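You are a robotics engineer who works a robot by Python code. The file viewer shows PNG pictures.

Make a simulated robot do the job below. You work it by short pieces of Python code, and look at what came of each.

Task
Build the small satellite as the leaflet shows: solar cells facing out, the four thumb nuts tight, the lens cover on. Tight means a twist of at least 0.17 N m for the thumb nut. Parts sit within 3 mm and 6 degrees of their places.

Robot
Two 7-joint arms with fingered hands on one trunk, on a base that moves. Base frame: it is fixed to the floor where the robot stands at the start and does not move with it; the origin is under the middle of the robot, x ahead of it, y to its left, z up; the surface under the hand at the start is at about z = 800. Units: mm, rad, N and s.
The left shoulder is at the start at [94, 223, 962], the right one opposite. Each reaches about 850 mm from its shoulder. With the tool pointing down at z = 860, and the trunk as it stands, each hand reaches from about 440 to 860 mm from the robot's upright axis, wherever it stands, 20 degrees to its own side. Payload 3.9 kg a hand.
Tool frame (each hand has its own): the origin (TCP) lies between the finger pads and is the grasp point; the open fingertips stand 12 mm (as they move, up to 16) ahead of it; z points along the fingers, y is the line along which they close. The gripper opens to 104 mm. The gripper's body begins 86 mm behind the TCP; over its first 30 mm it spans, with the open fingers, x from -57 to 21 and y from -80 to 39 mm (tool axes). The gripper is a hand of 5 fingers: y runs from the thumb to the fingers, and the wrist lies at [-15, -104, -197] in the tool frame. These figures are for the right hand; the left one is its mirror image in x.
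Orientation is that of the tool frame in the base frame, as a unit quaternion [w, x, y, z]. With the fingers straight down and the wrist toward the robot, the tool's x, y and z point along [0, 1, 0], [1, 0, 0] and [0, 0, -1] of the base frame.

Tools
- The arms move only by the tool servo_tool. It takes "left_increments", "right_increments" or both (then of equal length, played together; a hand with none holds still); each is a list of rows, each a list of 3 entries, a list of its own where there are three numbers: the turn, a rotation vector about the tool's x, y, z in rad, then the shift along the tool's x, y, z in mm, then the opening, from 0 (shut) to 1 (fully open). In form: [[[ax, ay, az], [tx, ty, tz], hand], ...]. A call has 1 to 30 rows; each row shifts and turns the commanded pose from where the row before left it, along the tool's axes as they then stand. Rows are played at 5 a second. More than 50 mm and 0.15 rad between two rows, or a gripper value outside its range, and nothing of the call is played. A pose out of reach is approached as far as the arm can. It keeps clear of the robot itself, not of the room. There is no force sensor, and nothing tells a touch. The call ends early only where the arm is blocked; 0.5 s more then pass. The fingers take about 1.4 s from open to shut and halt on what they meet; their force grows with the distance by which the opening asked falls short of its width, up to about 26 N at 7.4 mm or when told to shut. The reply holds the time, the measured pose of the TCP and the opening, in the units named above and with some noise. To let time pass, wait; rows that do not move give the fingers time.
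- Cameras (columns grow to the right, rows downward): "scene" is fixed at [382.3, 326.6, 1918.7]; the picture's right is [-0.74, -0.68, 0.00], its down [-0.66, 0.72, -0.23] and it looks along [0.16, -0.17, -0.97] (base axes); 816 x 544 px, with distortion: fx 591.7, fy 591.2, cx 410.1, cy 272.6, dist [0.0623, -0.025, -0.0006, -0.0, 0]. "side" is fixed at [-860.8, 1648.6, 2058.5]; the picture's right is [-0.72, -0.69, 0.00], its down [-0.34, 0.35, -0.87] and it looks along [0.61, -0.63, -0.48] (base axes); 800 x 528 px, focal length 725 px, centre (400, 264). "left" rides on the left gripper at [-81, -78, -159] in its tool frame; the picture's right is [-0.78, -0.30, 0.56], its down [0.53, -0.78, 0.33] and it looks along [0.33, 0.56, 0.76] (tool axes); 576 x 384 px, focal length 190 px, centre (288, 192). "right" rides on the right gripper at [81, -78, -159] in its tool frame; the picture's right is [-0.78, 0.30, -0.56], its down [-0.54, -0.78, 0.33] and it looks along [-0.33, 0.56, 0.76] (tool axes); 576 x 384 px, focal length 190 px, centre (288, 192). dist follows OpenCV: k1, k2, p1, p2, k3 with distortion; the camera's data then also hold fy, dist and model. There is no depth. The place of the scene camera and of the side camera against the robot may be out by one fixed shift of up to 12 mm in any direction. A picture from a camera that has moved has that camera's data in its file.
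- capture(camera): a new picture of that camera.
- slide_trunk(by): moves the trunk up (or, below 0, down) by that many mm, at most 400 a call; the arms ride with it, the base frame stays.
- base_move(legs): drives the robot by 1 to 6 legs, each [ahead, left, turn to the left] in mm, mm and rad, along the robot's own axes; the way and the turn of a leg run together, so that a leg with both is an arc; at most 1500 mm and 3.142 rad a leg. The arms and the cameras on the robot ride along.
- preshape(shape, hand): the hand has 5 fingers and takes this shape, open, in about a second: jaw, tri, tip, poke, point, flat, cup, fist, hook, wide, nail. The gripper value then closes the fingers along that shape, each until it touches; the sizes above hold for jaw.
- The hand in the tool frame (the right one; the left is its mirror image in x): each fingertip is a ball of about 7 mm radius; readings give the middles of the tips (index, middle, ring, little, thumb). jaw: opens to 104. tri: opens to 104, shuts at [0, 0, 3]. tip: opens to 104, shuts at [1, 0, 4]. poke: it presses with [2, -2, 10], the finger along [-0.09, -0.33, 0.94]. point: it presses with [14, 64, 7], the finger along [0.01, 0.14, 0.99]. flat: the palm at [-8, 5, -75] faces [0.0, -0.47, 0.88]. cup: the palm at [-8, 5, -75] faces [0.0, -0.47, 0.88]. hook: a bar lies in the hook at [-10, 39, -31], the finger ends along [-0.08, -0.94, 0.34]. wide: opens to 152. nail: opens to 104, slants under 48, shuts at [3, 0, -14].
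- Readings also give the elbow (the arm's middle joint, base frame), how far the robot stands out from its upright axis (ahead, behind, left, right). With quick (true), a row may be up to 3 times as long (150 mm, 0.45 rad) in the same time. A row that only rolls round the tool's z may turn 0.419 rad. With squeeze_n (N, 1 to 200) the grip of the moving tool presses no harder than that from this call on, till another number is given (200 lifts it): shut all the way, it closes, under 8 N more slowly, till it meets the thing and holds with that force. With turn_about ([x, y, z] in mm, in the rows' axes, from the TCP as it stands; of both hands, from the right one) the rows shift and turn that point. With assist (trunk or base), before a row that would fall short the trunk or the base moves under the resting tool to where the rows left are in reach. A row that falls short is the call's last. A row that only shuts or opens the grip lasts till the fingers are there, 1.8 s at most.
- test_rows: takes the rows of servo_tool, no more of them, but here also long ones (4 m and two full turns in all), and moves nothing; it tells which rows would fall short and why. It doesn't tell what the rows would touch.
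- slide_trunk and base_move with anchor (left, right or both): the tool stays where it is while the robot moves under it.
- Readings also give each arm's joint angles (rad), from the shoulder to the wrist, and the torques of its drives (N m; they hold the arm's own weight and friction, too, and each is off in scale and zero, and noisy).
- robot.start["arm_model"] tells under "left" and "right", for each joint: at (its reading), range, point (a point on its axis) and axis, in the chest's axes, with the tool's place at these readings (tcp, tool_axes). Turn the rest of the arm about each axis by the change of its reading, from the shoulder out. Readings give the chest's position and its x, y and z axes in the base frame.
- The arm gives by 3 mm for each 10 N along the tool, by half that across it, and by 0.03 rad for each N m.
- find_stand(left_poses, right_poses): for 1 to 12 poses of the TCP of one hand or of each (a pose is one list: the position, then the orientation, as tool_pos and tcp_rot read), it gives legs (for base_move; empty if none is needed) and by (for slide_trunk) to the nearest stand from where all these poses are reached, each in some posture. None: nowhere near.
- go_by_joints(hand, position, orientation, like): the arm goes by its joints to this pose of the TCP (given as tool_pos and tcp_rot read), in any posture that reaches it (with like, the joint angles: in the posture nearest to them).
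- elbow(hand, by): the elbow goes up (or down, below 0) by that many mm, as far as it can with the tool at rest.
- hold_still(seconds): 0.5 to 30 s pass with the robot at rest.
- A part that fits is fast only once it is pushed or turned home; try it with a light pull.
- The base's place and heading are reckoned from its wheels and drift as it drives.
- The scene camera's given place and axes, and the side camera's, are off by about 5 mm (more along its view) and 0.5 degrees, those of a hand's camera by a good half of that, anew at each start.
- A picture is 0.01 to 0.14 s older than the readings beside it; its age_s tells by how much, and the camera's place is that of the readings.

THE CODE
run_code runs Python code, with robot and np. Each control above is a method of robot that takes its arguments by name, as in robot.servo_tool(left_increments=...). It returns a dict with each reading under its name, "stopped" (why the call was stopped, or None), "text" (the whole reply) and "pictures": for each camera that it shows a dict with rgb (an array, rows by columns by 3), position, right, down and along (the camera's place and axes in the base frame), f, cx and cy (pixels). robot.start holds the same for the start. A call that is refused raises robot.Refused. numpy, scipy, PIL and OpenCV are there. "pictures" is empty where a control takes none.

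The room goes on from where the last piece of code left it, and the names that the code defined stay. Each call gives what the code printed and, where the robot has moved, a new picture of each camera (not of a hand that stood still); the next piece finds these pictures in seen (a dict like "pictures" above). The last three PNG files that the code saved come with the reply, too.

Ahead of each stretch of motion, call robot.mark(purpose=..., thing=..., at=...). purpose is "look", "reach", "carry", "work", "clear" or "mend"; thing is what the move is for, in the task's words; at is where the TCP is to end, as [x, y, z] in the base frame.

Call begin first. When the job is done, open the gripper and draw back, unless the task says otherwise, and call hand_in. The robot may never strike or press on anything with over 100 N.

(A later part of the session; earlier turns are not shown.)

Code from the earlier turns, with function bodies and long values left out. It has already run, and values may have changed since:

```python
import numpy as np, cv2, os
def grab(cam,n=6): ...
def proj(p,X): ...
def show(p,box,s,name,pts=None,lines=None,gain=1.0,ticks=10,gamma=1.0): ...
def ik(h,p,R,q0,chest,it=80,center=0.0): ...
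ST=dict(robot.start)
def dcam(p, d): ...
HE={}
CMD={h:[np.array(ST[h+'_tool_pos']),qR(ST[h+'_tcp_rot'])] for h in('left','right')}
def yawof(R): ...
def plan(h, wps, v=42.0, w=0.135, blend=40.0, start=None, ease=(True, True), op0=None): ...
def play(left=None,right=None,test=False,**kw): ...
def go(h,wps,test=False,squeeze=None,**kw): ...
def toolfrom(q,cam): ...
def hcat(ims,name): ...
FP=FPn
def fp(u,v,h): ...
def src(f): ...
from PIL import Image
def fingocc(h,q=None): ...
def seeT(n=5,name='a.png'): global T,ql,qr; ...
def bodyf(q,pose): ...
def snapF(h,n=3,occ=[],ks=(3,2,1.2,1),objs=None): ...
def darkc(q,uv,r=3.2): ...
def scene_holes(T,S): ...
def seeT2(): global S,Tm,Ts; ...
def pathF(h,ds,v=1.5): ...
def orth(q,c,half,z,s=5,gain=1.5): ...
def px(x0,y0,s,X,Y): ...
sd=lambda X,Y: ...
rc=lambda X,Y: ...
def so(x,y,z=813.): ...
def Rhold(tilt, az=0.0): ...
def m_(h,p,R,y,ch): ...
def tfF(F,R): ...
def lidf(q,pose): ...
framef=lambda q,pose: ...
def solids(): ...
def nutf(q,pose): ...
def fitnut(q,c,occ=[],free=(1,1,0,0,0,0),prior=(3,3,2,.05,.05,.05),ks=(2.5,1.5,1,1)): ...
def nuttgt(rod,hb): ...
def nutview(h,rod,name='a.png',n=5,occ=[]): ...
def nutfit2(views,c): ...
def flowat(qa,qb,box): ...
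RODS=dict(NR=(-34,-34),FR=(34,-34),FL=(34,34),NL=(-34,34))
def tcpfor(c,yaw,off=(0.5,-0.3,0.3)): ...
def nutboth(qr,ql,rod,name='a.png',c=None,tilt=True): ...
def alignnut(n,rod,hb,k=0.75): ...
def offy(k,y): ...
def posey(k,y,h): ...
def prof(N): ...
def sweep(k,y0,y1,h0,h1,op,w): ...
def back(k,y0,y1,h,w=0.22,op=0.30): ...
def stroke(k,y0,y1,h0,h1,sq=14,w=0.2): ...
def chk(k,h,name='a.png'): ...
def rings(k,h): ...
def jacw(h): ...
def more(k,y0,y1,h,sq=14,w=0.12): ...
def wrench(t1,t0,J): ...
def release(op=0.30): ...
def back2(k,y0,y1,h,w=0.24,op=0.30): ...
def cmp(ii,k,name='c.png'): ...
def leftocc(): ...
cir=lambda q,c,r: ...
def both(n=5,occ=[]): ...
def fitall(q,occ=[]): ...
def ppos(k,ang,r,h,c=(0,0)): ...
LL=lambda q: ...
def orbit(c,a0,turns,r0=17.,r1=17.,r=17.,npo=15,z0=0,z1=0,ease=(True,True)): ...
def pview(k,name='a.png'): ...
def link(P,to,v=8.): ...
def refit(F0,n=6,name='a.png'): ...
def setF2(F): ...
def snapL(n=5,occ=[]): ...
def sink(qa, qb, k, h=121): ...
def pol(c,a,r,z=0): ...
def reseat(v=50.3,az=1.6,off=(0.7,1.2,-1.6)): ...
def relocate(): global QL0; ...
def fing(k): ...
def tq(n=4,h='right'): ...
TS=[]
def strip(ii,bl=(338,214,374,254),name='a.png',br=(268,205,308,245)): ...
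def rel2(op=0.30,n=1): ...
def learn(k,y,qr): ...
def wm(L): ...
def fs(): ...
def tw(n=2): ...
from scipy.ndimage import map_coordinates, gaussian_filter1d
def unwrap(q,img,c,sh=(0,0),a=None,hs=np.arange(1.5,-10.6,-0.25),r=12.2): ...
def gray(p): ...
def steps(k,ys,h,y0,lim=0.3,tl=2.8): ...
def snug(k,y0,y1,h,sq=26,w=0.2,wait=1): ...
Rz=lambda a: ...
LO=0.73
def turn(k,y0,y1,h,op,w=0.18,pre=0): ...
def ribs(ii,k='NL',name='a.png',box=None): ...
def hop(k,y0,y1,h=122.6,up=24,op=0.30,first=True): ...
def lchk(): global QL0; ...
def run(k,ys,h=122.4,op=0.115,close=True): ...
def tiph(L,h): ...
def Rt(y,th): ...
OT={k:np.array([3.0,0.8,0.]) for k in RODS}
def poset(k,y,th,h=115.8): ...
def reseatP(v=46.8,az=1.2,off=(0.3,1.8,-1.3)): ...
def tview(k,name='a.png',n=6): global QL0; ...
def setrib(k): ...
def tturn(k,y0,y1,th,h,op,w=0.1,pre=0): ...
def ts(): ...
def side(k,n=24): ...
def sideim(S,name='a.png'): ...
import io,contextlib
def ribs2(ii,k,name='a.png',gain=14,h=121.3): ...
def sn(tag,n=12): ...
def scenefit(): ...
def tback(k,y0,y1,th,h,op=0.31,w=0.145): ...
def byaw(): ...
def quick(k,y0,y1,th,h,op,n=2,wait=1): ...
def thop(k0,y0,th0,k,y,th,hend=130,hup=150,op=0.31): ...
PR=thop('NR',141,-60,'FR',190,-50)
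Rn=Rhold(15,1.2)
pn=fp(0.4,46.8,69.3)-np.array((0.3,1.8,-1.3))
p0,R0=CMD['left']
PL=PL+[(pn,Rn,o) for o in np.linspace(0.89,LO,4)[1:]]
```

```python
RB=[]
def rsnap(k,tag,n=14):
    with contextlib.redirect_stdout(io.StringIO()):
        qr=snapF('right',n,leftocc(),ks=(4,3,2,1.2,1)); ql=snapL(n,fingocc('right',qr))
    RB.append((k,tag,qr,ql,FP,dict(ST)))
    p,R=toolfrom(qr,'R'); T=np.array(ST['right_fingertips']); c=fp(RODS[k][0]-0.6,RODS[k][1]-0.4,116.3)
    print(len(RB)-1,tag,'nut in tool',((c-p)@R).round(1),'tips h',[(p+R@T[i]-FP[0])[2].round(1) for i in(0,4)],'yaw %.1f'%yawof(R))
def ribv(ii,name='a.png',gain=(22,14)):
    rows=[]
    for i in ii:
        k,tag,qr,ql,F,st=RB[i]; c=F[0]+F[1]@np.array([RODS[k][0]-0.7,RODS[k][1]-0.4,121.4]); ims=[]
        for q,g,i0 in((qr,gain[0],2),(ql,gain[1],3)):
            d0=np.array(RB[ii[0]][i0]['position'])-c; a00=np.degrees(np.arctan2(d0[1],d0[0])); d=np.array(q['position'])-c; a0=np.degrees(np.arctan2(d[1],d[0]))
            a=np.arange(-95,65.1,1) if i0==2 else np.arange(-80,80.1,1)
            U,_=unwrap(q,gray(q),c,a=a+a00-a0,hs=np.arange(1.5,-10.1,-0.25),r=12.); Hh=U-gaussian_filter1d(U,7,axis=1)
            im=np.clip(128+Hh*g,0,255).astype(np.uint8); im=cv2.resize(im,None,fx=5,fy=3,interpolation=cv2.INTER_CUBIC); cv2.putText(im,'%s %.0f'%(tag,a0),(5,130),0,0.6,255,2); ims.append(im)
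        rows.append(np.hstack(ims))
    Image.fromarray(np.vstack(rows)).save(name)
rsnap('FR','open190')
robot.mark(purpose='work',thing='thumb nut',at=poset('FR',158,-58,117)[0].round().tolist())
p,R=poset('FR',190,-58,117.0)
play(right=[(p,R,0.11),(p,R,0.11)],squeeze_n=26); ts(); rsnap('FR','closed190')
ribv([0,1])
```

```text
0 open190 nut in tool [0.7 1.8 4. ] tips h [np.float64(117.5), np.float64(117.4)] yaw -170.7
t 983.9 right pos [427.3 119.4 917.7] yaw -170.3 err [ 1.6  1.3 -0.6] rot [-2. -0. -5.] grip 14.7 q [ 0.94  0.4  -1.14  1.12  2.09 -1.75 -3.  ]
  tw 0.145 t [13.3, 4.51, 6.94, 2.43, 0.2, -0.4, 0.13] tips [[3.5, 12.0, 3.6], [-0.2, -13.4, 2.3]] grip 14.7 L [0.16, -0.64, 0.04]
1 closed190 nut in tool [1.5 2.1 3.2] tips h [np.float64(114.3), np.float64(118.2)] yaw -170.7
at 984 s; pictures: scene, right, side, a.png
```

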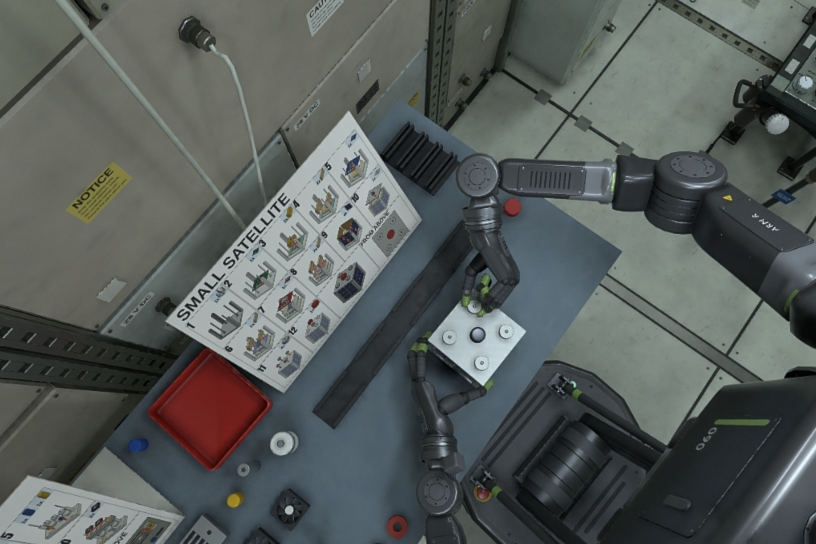

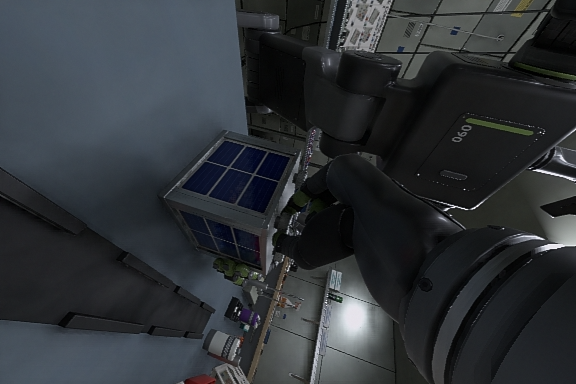

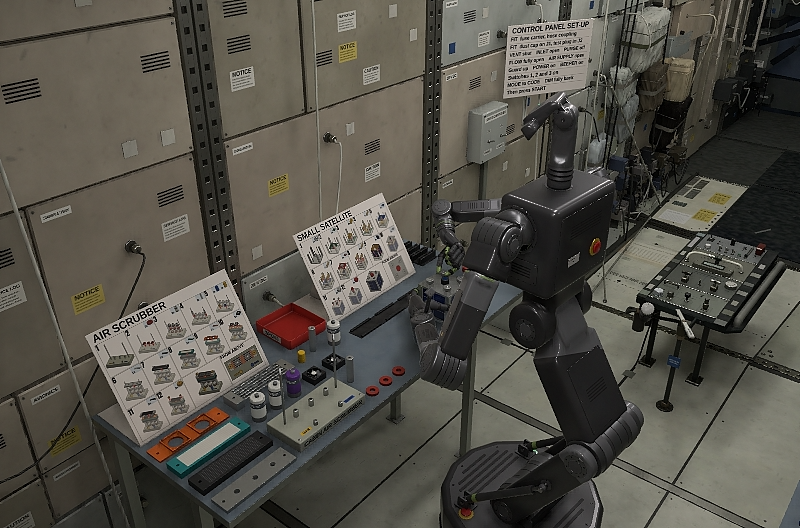

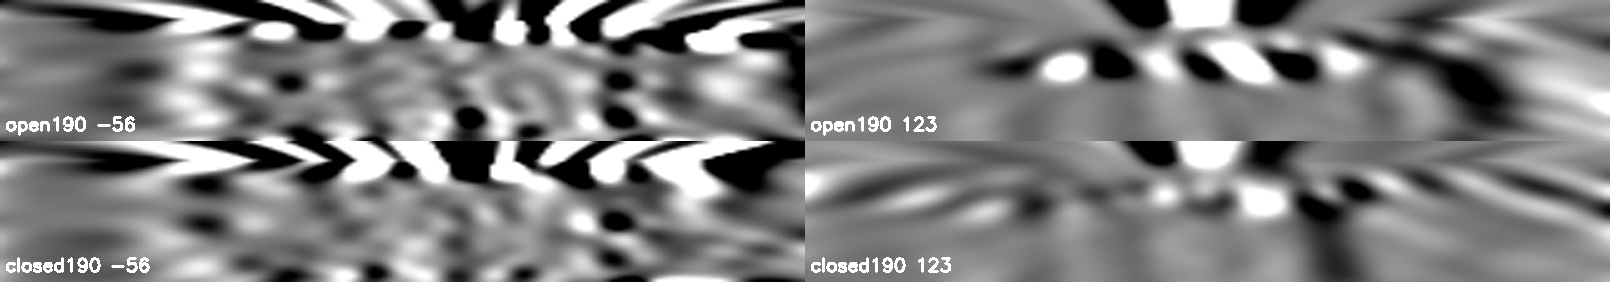

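```python
for t in TS[-16:]:
    st=t[3]; T=np.array(st['right_fingertips']); print(t[0],T[[0,4]].tolist(),st['right_grip_width'])
qr,ql=tview('FR'); byaw()
qs=dcam(grab('scene',8),HE['S']); u=proj(qs,fp(34,-34,120)[None])[0]; Image.fromarray(show(qs,np.r_[u-30,u+30].astype(int),14,None,gain=1.1)).save('s.png')
```

```text
162 [[0.8, 13.8, 2.1], [-1.4, -15.3, 2.7]] 19.8
152 [[0.7, 15.0, 3.4], [-1.4, -15.3, 2.7]] 19.7
135 [[0.5, 11.5, 2.7], [-2.0, -16.4, 3.8]] 15.3
126 [[2.1, 10.8, 2.7], [-1.6, -14.9, 3.1]] 14.3
Lopen [[0.7, 12.2, 3.0], [-2.3, -14.2, 3.0]] 12.6
112 [[1.2, 11.0, 2.1], [-3.7, -16.1, 3.2]] 14.5
open [[0.0, 22.8, 4.2], [-0.4, -24.7, 3.2]] 32.4
174 [[4.3, 15.1, 3.8], [0.7, -17.6, 3.5]] 16.1
165 [[3.3, 14.6, 3.4], [-0.9, -20.5, 4.3]] 15.2
156 [[1.1, 12.6, 4.4], [-2.0, -18.3, 4.4]] 14.5
147 [[1.1, 12.6, 4.4], [-2.0, -18.3, 4.4]] 14.6
138 [[2.4, 11.4, 2.8], [-1.3, -13.4, 3.0]] 14.1
open [[-0.3, 22.7, 3.9], [-0.3, -23.8, 3.3]] 32.2
c172 [[1.5, 14.9, 3.4], [1.2, -16.6, 1.9]] 17.9
141 [[1.4, 12.1, 3.5], [-1.2, -18.1, 3.4]] 13.3
FR open [[-0.8, 24.0, 4.1], [0.3, -24.3, 2.7]] 32.6
camfit R edges 254 0.18 holes 0 moved [ 1.74 -2.85  1.72]
right seen [429.7 118.3 919.1] yaw -170.65 minus cmd [4.  0.2 0.8] [ -3.8  -1.1 -11.4]
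camfit L edges 108 0.1 holes 0 moved [ 0.37 -0.28 -0.57]
left seen [390.2 194.3 865.1] yaw 4.85 minus cmd [ 2.3 -0.7 -5.3] [-1.2 -2.6 10.5]
tips rel nut [[-9.7, -1.9, 114.4], [15.4, 1.9, 118.2]] nut in tool [1.9 2.1 3.5]
   body [392.6 151.8] 2.34
at 984 s; pictures: a.png, s.png
```

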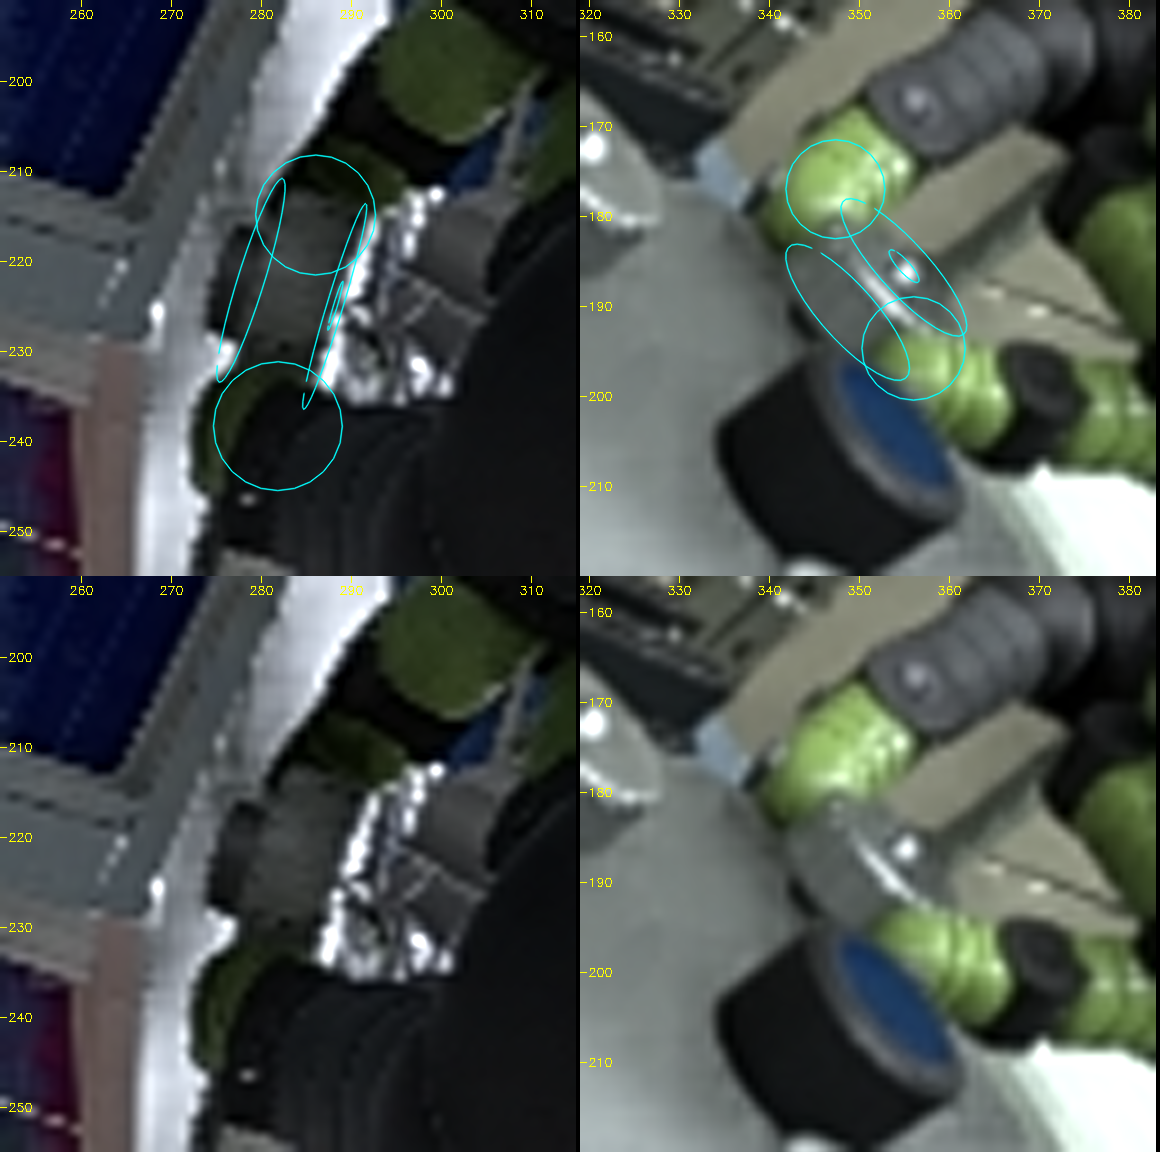

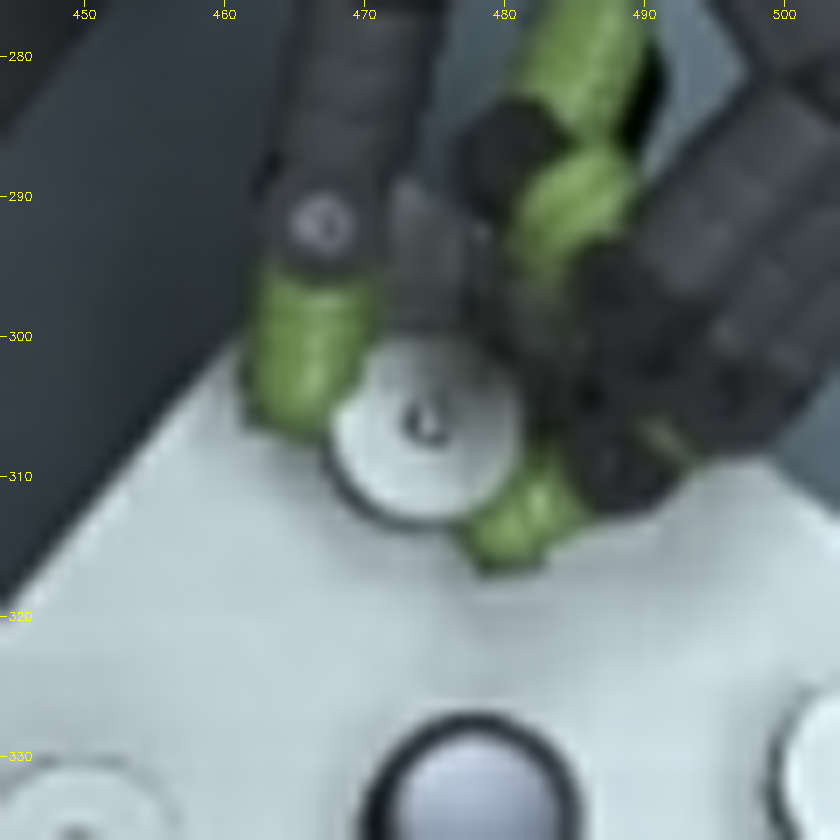

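```python
play(right=[(*poset('FR',y,-58,117.0),0.11) for y in (174,158)],squeeze_n=26,quick=True); ts(); rsnap('FR','158'); byaw()
ribv([0,1,2],'b.png'); qr,ql=tview('FR')
def sview(k,name='s.png'):
    qs=dcam(grab('scene',8),HE['S']); u=proj(qs,fp(*RODS[k],120)[None])[0]; Image.fromarray(show(qs,np.r_[u-26,u+26].astype(int),12,None,gain=1.1)).save(name)
sview('FR')
```

```text
t 984.8 right pos [427.3 117.3 917.5] yaw 157.8 err [ 2.8 -0.9 -0.8] rot [-3. -1. -3.] grip 11.7 q [ 0.71  0.67 -1.02  1.6   2.05 -1.17 -2.64]
  tw 0.130 t [8.83, 5.33, 6.37, 3.71, 0.58, -0.11, 0.06] tips [[1.2, 11.9, 3.8], [-0.9, -13.9, 3.1]] grip 11.7 L [0.2, -0.59, 0.04]
2 158 nut in tool [1.3 0.2 1.6] tips h [np.float64(115.2), np.float64(117.3)] yaw 157.7
   body [392.5 150.9] 2.23
camfit R edges 194 0.2 holes 0 moved [-0.48  0.33  0.8 ]
right seen [427.3 119.2 918. ] yaw 157.68 minus cmd [ 2.8  1.  -0.3] [-5.4  2.6 -5.6]
camfit L edges 113 0.09 holes 0 moved [ 0.27  0.13 -0.51]
left seen [390.1 194.7 865.1] yaw 4.83 minus cmd [ 2.1 -0.3 -5.3] [-1.1 -2.4 10.2]
tips rel nut [[-9.8, 6.7, 115.2], [13.8, -3.7, 117.3]] nut in tool [1.7 0.2 1.8]
at 985 s; pictures: scene, right, side, b.png, a.png, s.png
```

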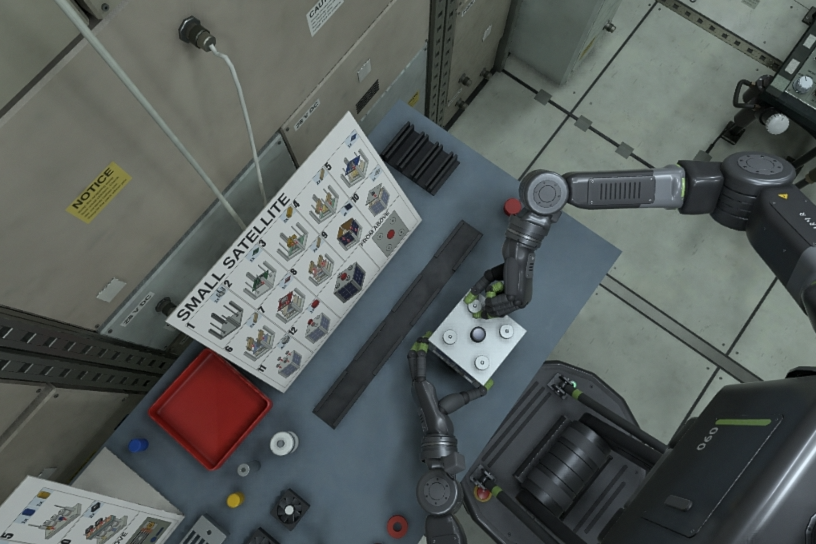

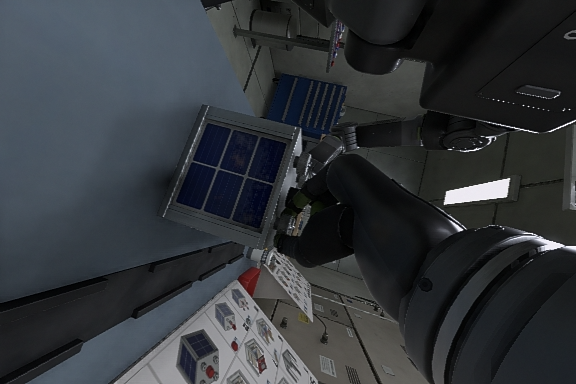

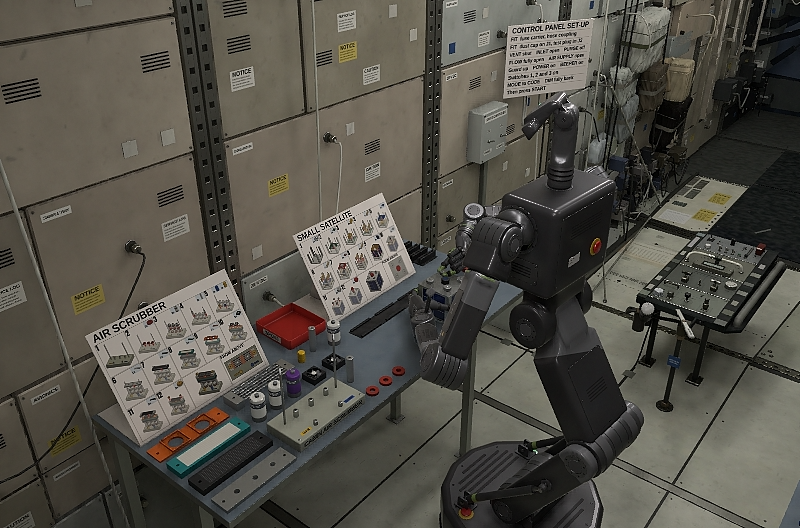

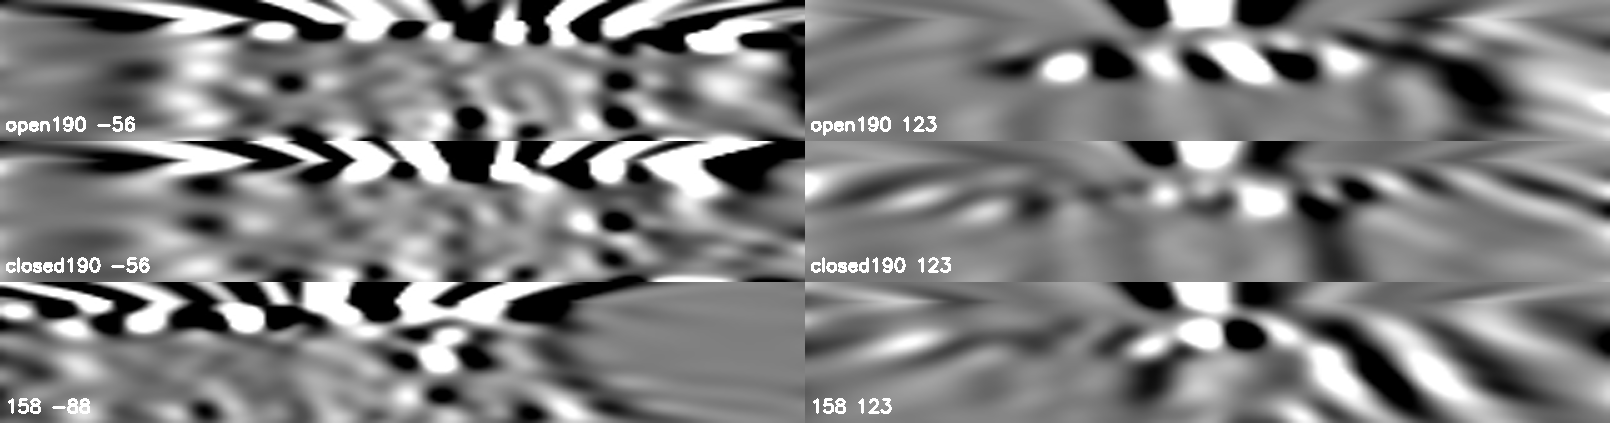

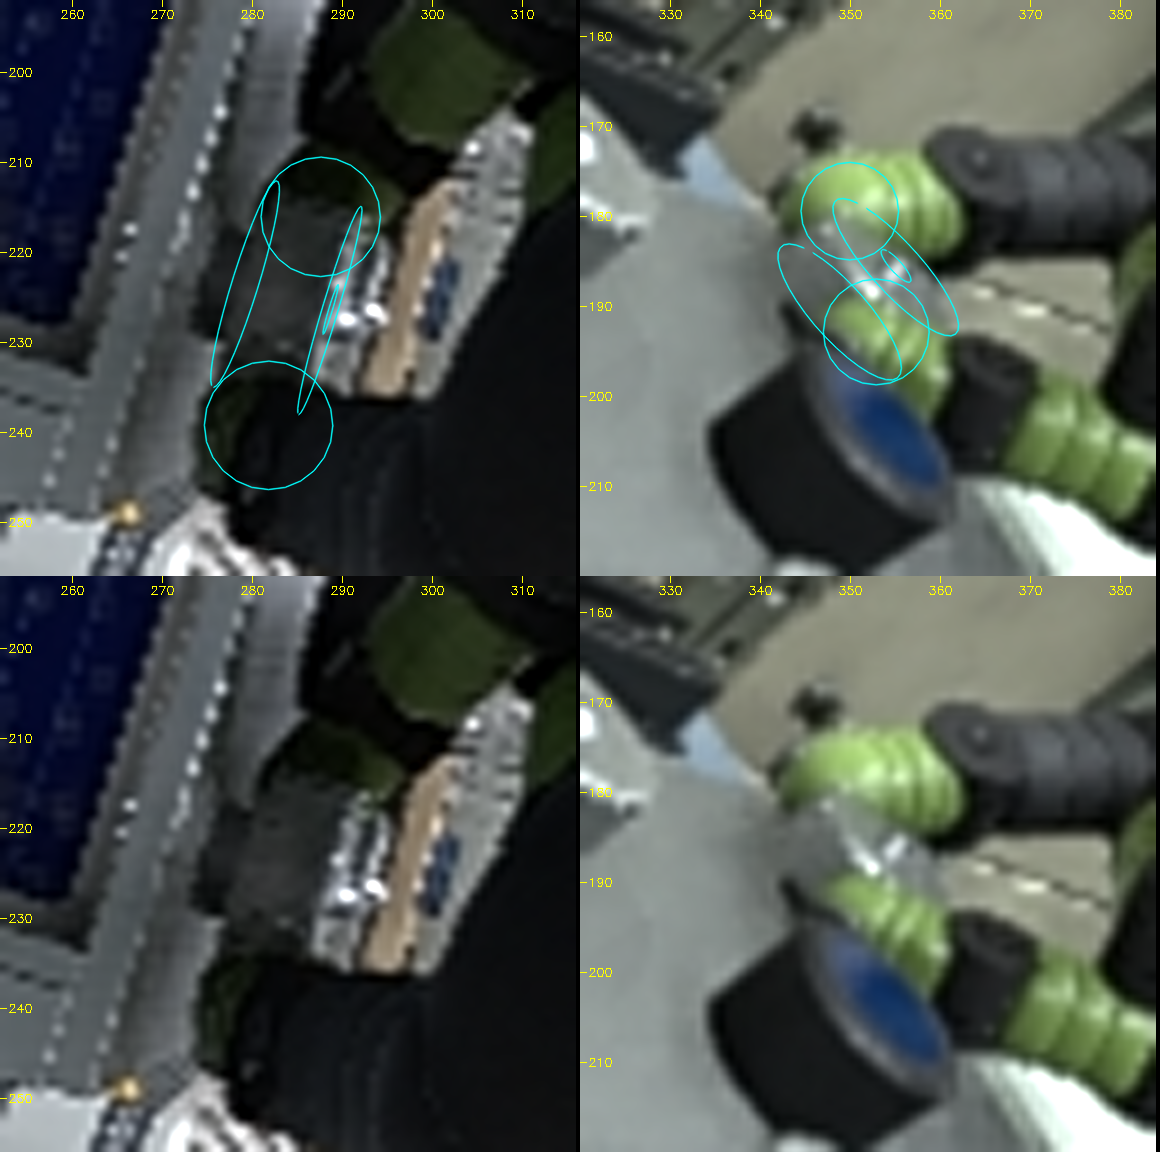

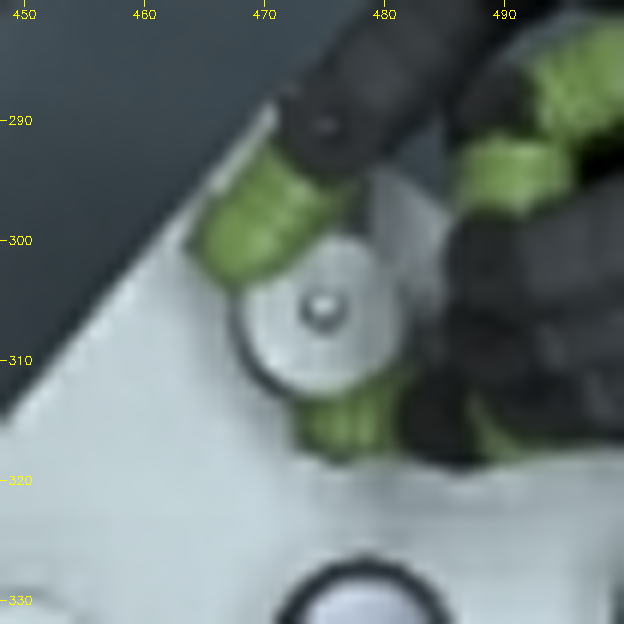

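```python
PIN=np.array([0,0,3.4])
P=tback('FR',158,188,-58,117.0,op=0.29)
play(right=P,squeeze_n=26); rsnap('FR','open188')
p,R=poset('FR',188,-58,117.0)
play(right=[(p,R,0.09),(p,R,0.09)],squeeze_n=26); ts(); rsnap('FR','closed188'); sview('FR','s0.png')
play(right=[(*poset('FR',171,-58,117.0),0.09)],squeeze_n=26,quick=True); ts(); rsnap('FR','171'); byaw(); sview('FR','s1.png')
ribv([0,2,3,4,5],'b.png'); hcat([np.array(Image.open(f)) for f in('s0.png','s1.png')],'s.png')
```

```text
t 987.8 right pos [427.1 116.1 916.3] yaw -172.1 err [ 1.4 -1.3 -2.4] rot [-3.  1. -1.] grip 28.1 q [ 0.92  0.41 -1.1   1.15  2.07 -1.74 -2.98]
3 open188 nut in tool [0.1 2.1 3.9] tips h [np.float64(116.0), np.float64(117.4)] yaw -172.5
t 989.1 right pos [427.5 117.2 917.3] yaw -172.1 err [ 1.8 -0.2 -1.4] rot [-3.  1. -1.] grip 15.8 q [ 0.92  0.41 -1.1   1.15  2.07 -1.74 -2.98]
  tw 0.249 t [13.19, 3.63, 6.91, 2.39, 0.51, -0.45, 0.18] tips [[0.8, 14.3, 4.4], [0.1, -16.1, 1.3]] grip 15.8 L [0.26, -0.59, 0.05]
4 closed188 nut in tool [1.4 1.8 2.2] tips h [np.float64(115.7), np.float64(117.8)] yaw -172.5
t 989.9 right pos [425.4 117.5 917.4] yaw 171.1 err [ 0.5  0.1 -1.3] rot [-0.  3.  2.] grip 16.2 q [ 0.81  0.58 -1.06  1.42  2.09 -1.42 -2.79]
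  tw 0.134 t [11.35, 5.47, 8.59, 3.37, 0.79, 0.16, -0.01] tips [[1.3, 13.9, 3.6], [-0.9, -18.4, 2.2]] grip 16.2 L [0.23, -0.61, 0.05]
5 171 nut in tool [0.3 0.4 2.6] tips h [np.float64(115.0), np.float64(117.5)] yaw 170.9
   body [391.8 150. ] 2.01
at 990 s; pictures: scene, right, side, s1.png, b.png, s.png
```

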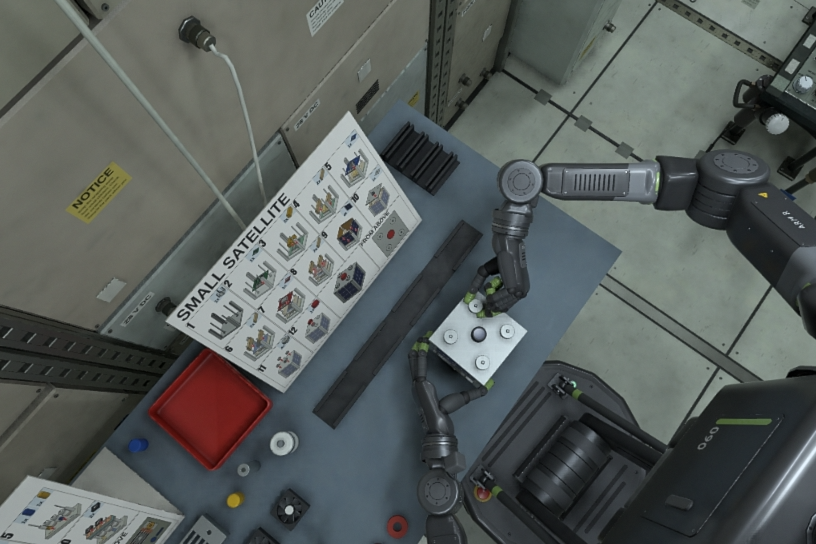

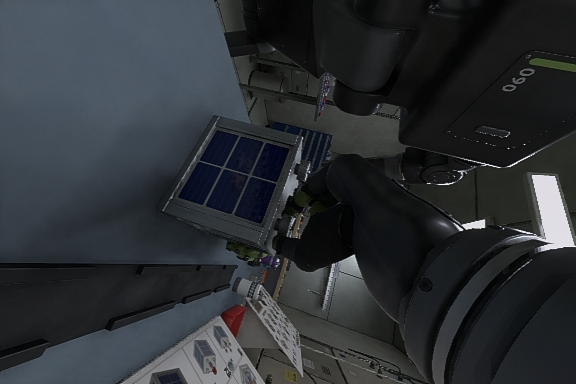

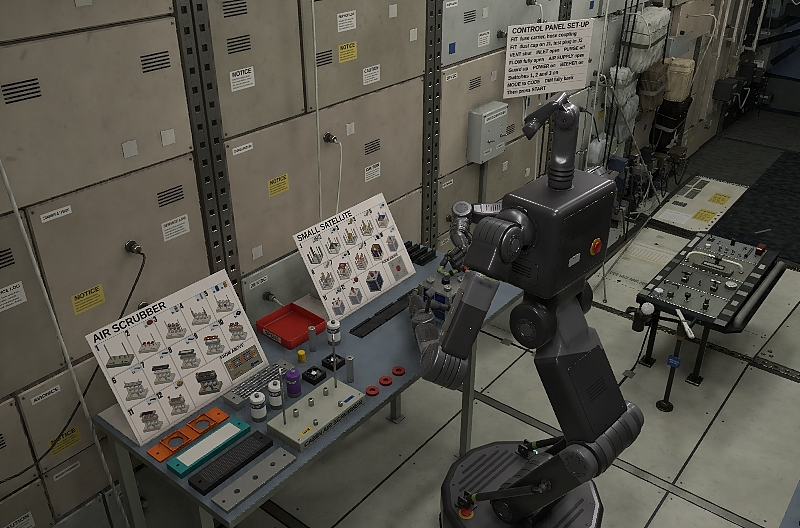

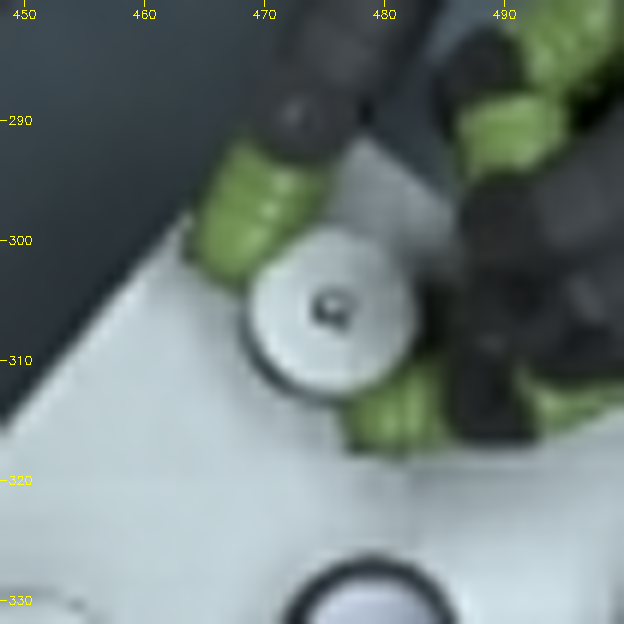

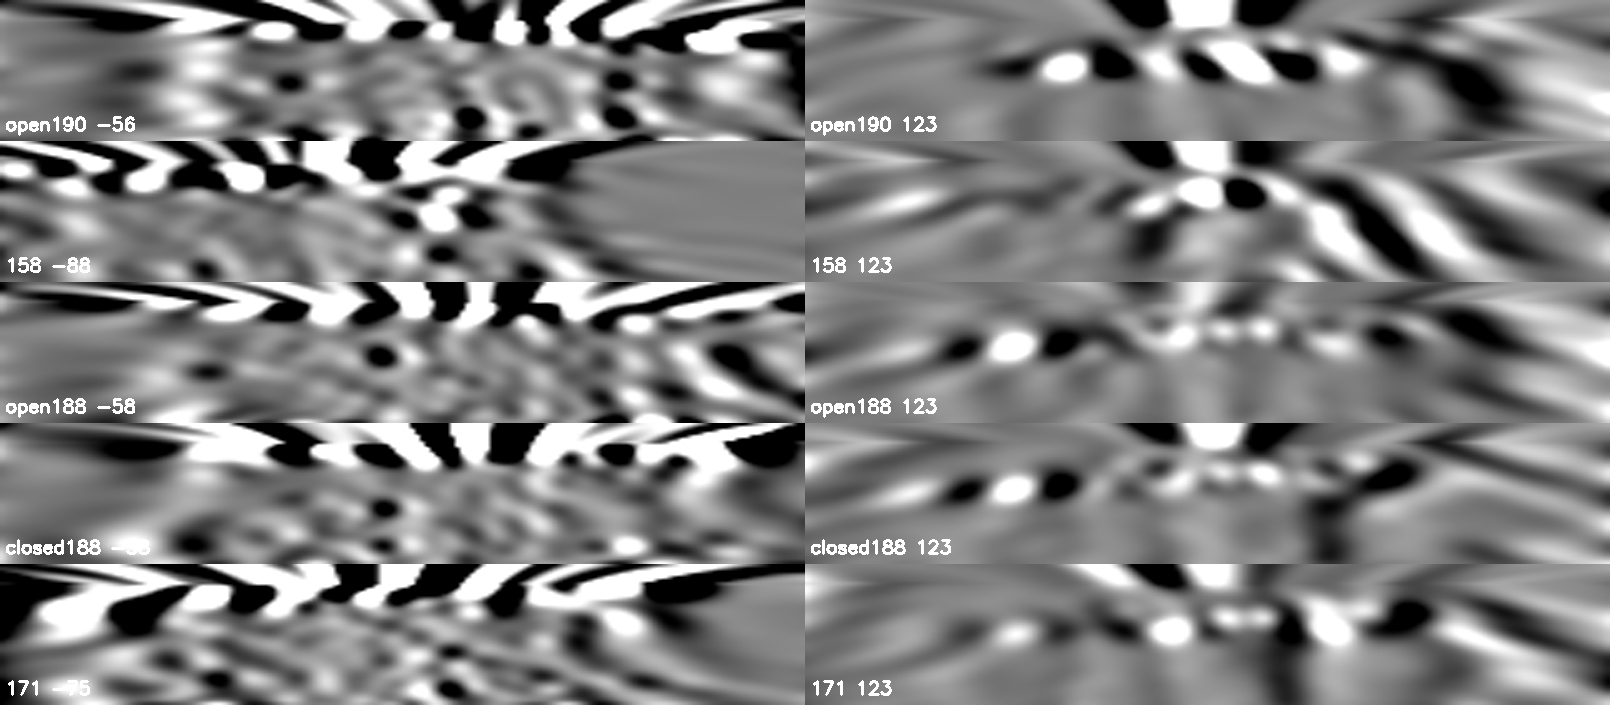

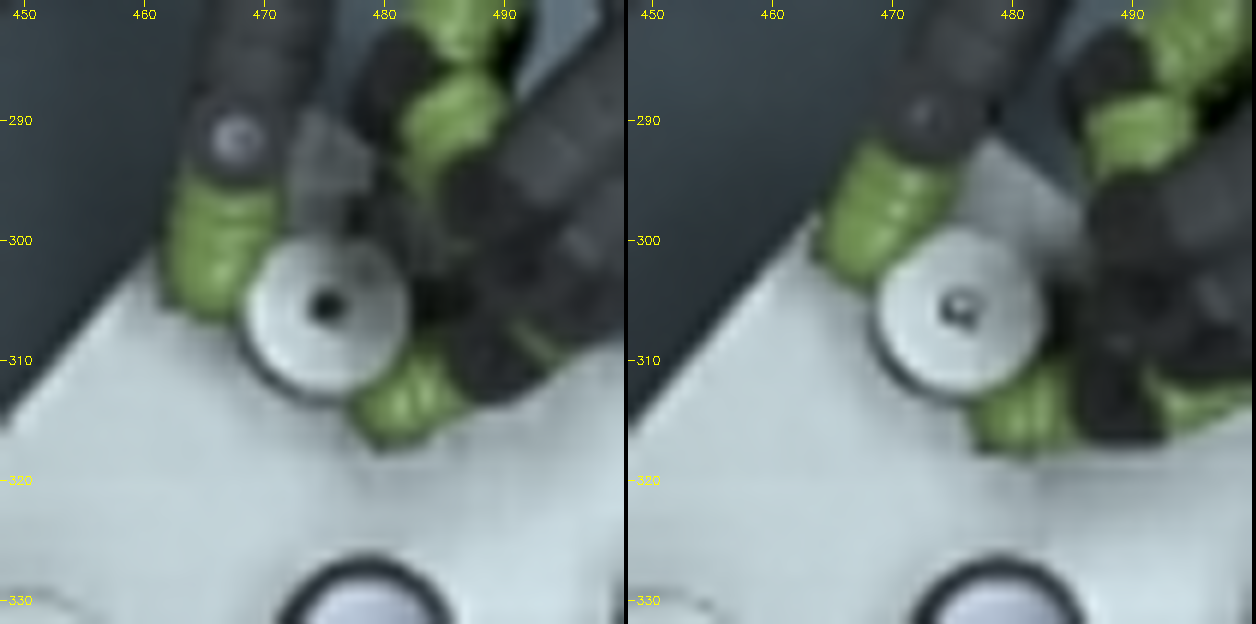

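```python
play(right=[(*poset('FR',162,-58,117.0),0.09)],squeeze_n=26,quick=True); ts(); rsnap('FR','162'); byaw(); sview('FR','s2.png')
ribv([3,4,5,6],'b.png'); hcat([np.array(Image.open(f)) for f in('s1.png','s2.png')],'s.png')
hcat([np.vstack([show(RB[i][3],(338,174,366,202),12,None,gain=1.3),show(RB[i][2],(272,208,300,236),12,None,gain=2.2)]) for i in(0,3,5,6)],'a.png')
```

```text
t 990.6 right pos [425.  117.4 916.9] yaw 162.0 err [ 0.6 -0.2 -1.8] rot [4. 3. 1.] grip 16.0 q [ 0.73  0.64 -1.03  1.54  2.07 -1.26 -2.7 ]
  tw 0.187 t [11.12, 6.26, 9.43, 3.42, 0.83, 0.43, 0.0] tips [[0.3, 13.2, 3.3], [-0.9, -18.4, 2.2]] grip 16.0 L [0.24, -0.7, 0.05]
6 162 nut in tool [0.3 0.3 3.2] tips h [np.float64(116.2), np.float64(117.9)] yaw 161.8
   body [392.  150.1] 1.91
at 991 s; pictures: scene, right, side, b.png, s.png, a.png
```

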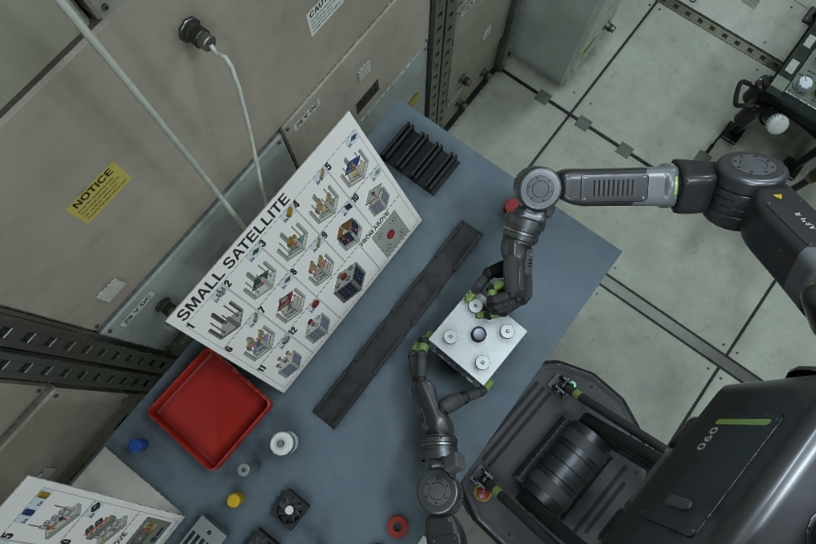

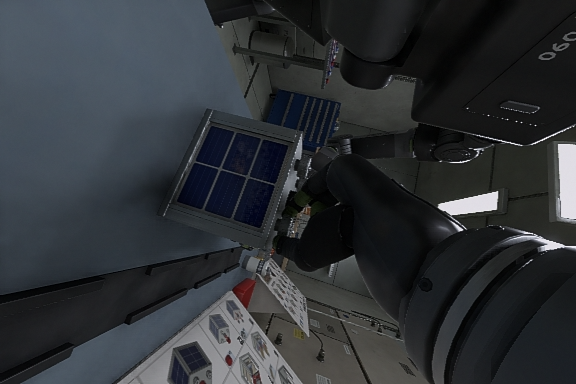

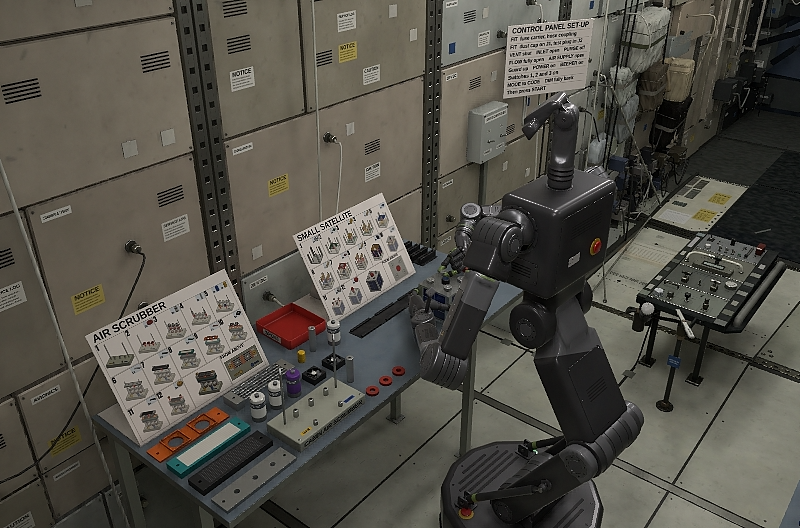

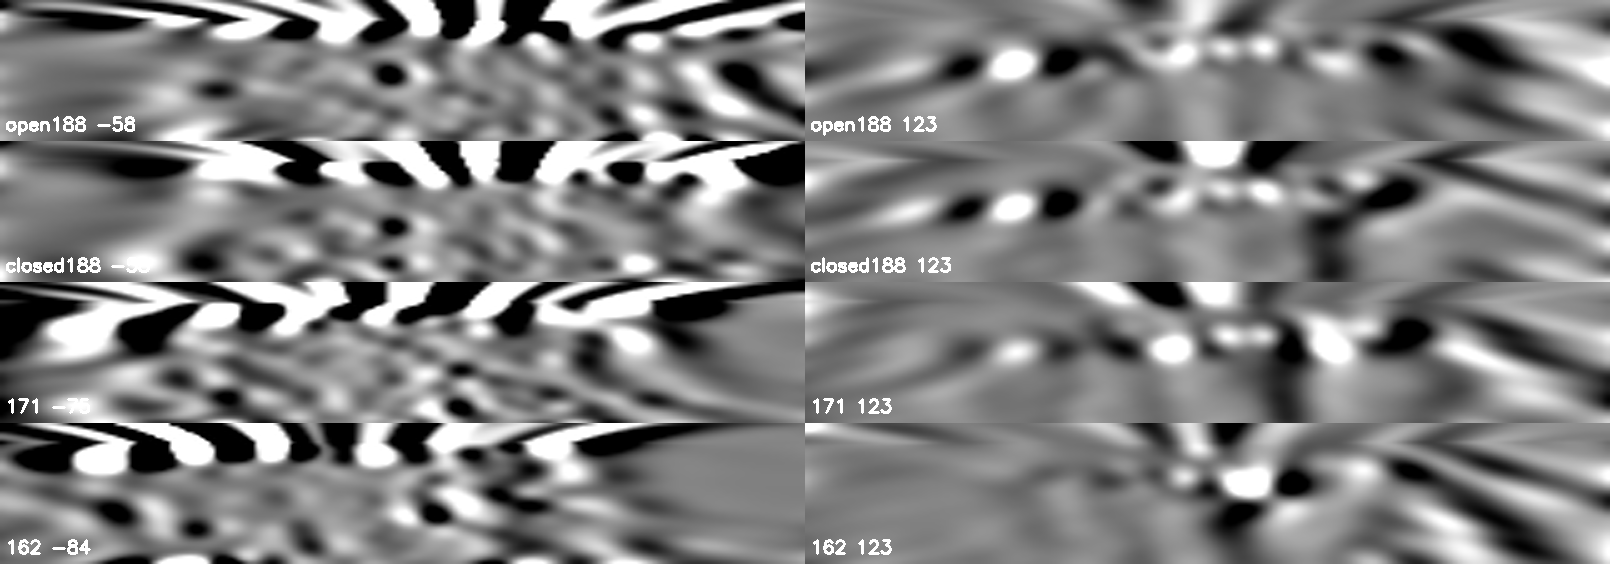

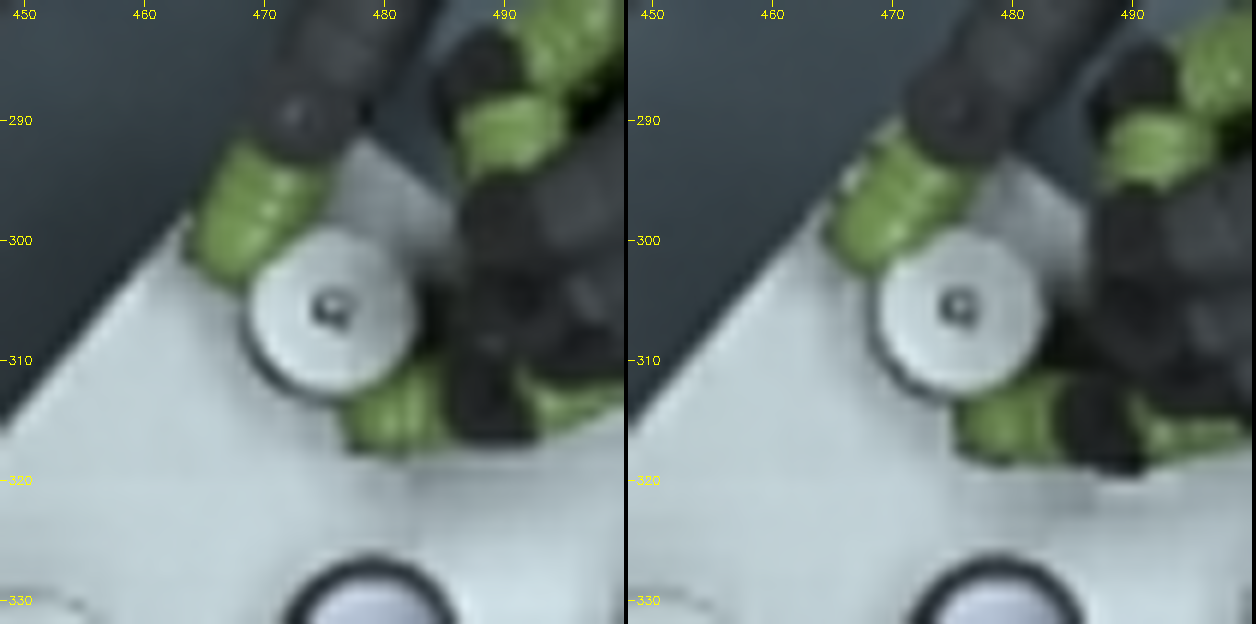

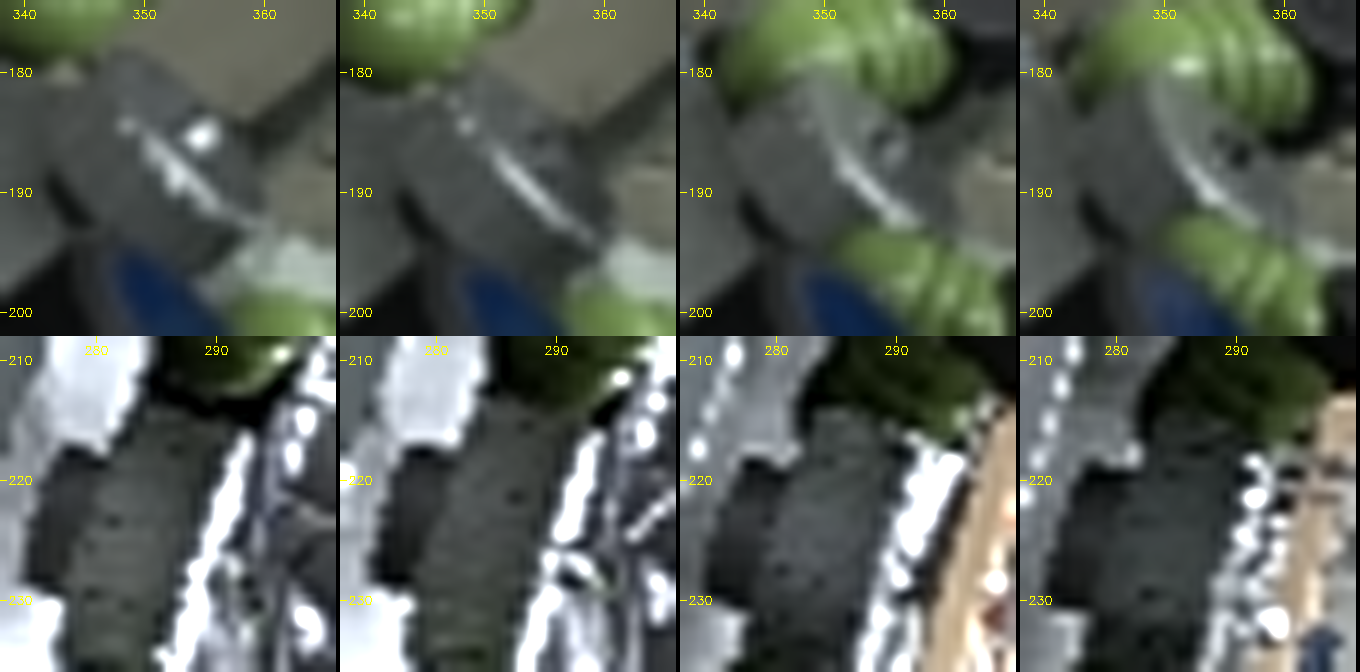

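```python
play(right=[(*poset('FR',151,-58,117.0),0.07)],squeeze_n=26,quick=True); ts(); rsnap('FR','151'); F,a=byaw(); sview('FR','s1.png')
setF2((F[0]+[0.08,0.2,0],F[1])); lchk()
OT['FL']=np.array([2.8,0.,-0.3])
PR=thop('FR',151,-58,'FL',165,-58,op=0.26)
PR=[(p,R,0.26 if i<4 else 0.31) for i,(p,R,o) in enumerate(PR)]
for p,R,o in PR: print(((p+R@PIN-FP[0])@FP[1]).round(1),round(yawof(R),1),o)
play(right=PR+[(*poset('FL',y,-58,117),0.31) for y in np.linspace(165,125,6)],test=True)
ribv([5,6,7],'b.png')
```

```text
t 991.3 right pos [425.8 116.5 916.3] yaw 151.1 err [ 1.9 -1.3 -2.4] rot [-0. -2.  2.] grip 15.6 q [ 0.65  0.72 -1.    1.69  2.   -1.04 -2.56]
  tw 0.314 t [10.07, 6.77, 9.27, 4.12, 0.72, 0.54, 0.12] tips [[0.3, 13.2, 3.3], [-0.9, -18.4, 2.2]] grip 15.6 L [0.27, -0.72, 0.06]
7 151 nut in tool [0.6 0.2 3.6] tips h [np.float64(116.6), np.float64(118.5)] yaw 150.9
   body [391.8 150. ] 1.81
camfit L edges 112 0.08 holes 0 moved [ 0.84 -3.04 -1.79]
left seen [390.4 192.6 865.1] yaw 4.42 minus cmd [ 2.5 -2.5 -5.3] [ 0.4 -2.1  3.1]
left tips [[66.0, 46.1, 71.7], [64.8, 48.3, 54.6], [-66.0, 41.7, 64.4]] 120.5
[ 32.5 -30.9 117.1] 151.0 0.26
[ 32.5 -30.9 121.6] 151.0 0.26
[ 32.5 -30.7 134.1] 151.0 0.26
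[ 32.3 -19.4 145.1] 153.4 0.26
[ 31.9   1.9 147.2] 158.1 0.31
[ 31.4  23.2 149.1] 162.7 0.31
[ 31.2  33.9 142.4] 165.0 0.31
[ 31.2  34.1 133.5] 165.0 0.31
[ 31.2  34.1 130.3] 165.0 0.31
15 rows; every row is in reach
right fingertips at the last pose, as now bent (base frame): [[416.0, 194.0, 915.0], [386.0, 154.0, 956.0], [389.0, 155.0, 974.0], [390.0, 155.0, 986.0], [434.0, 169.0, 917.0]]
at 991 s; pictures: scene, right, side, s1.png, b.png
```

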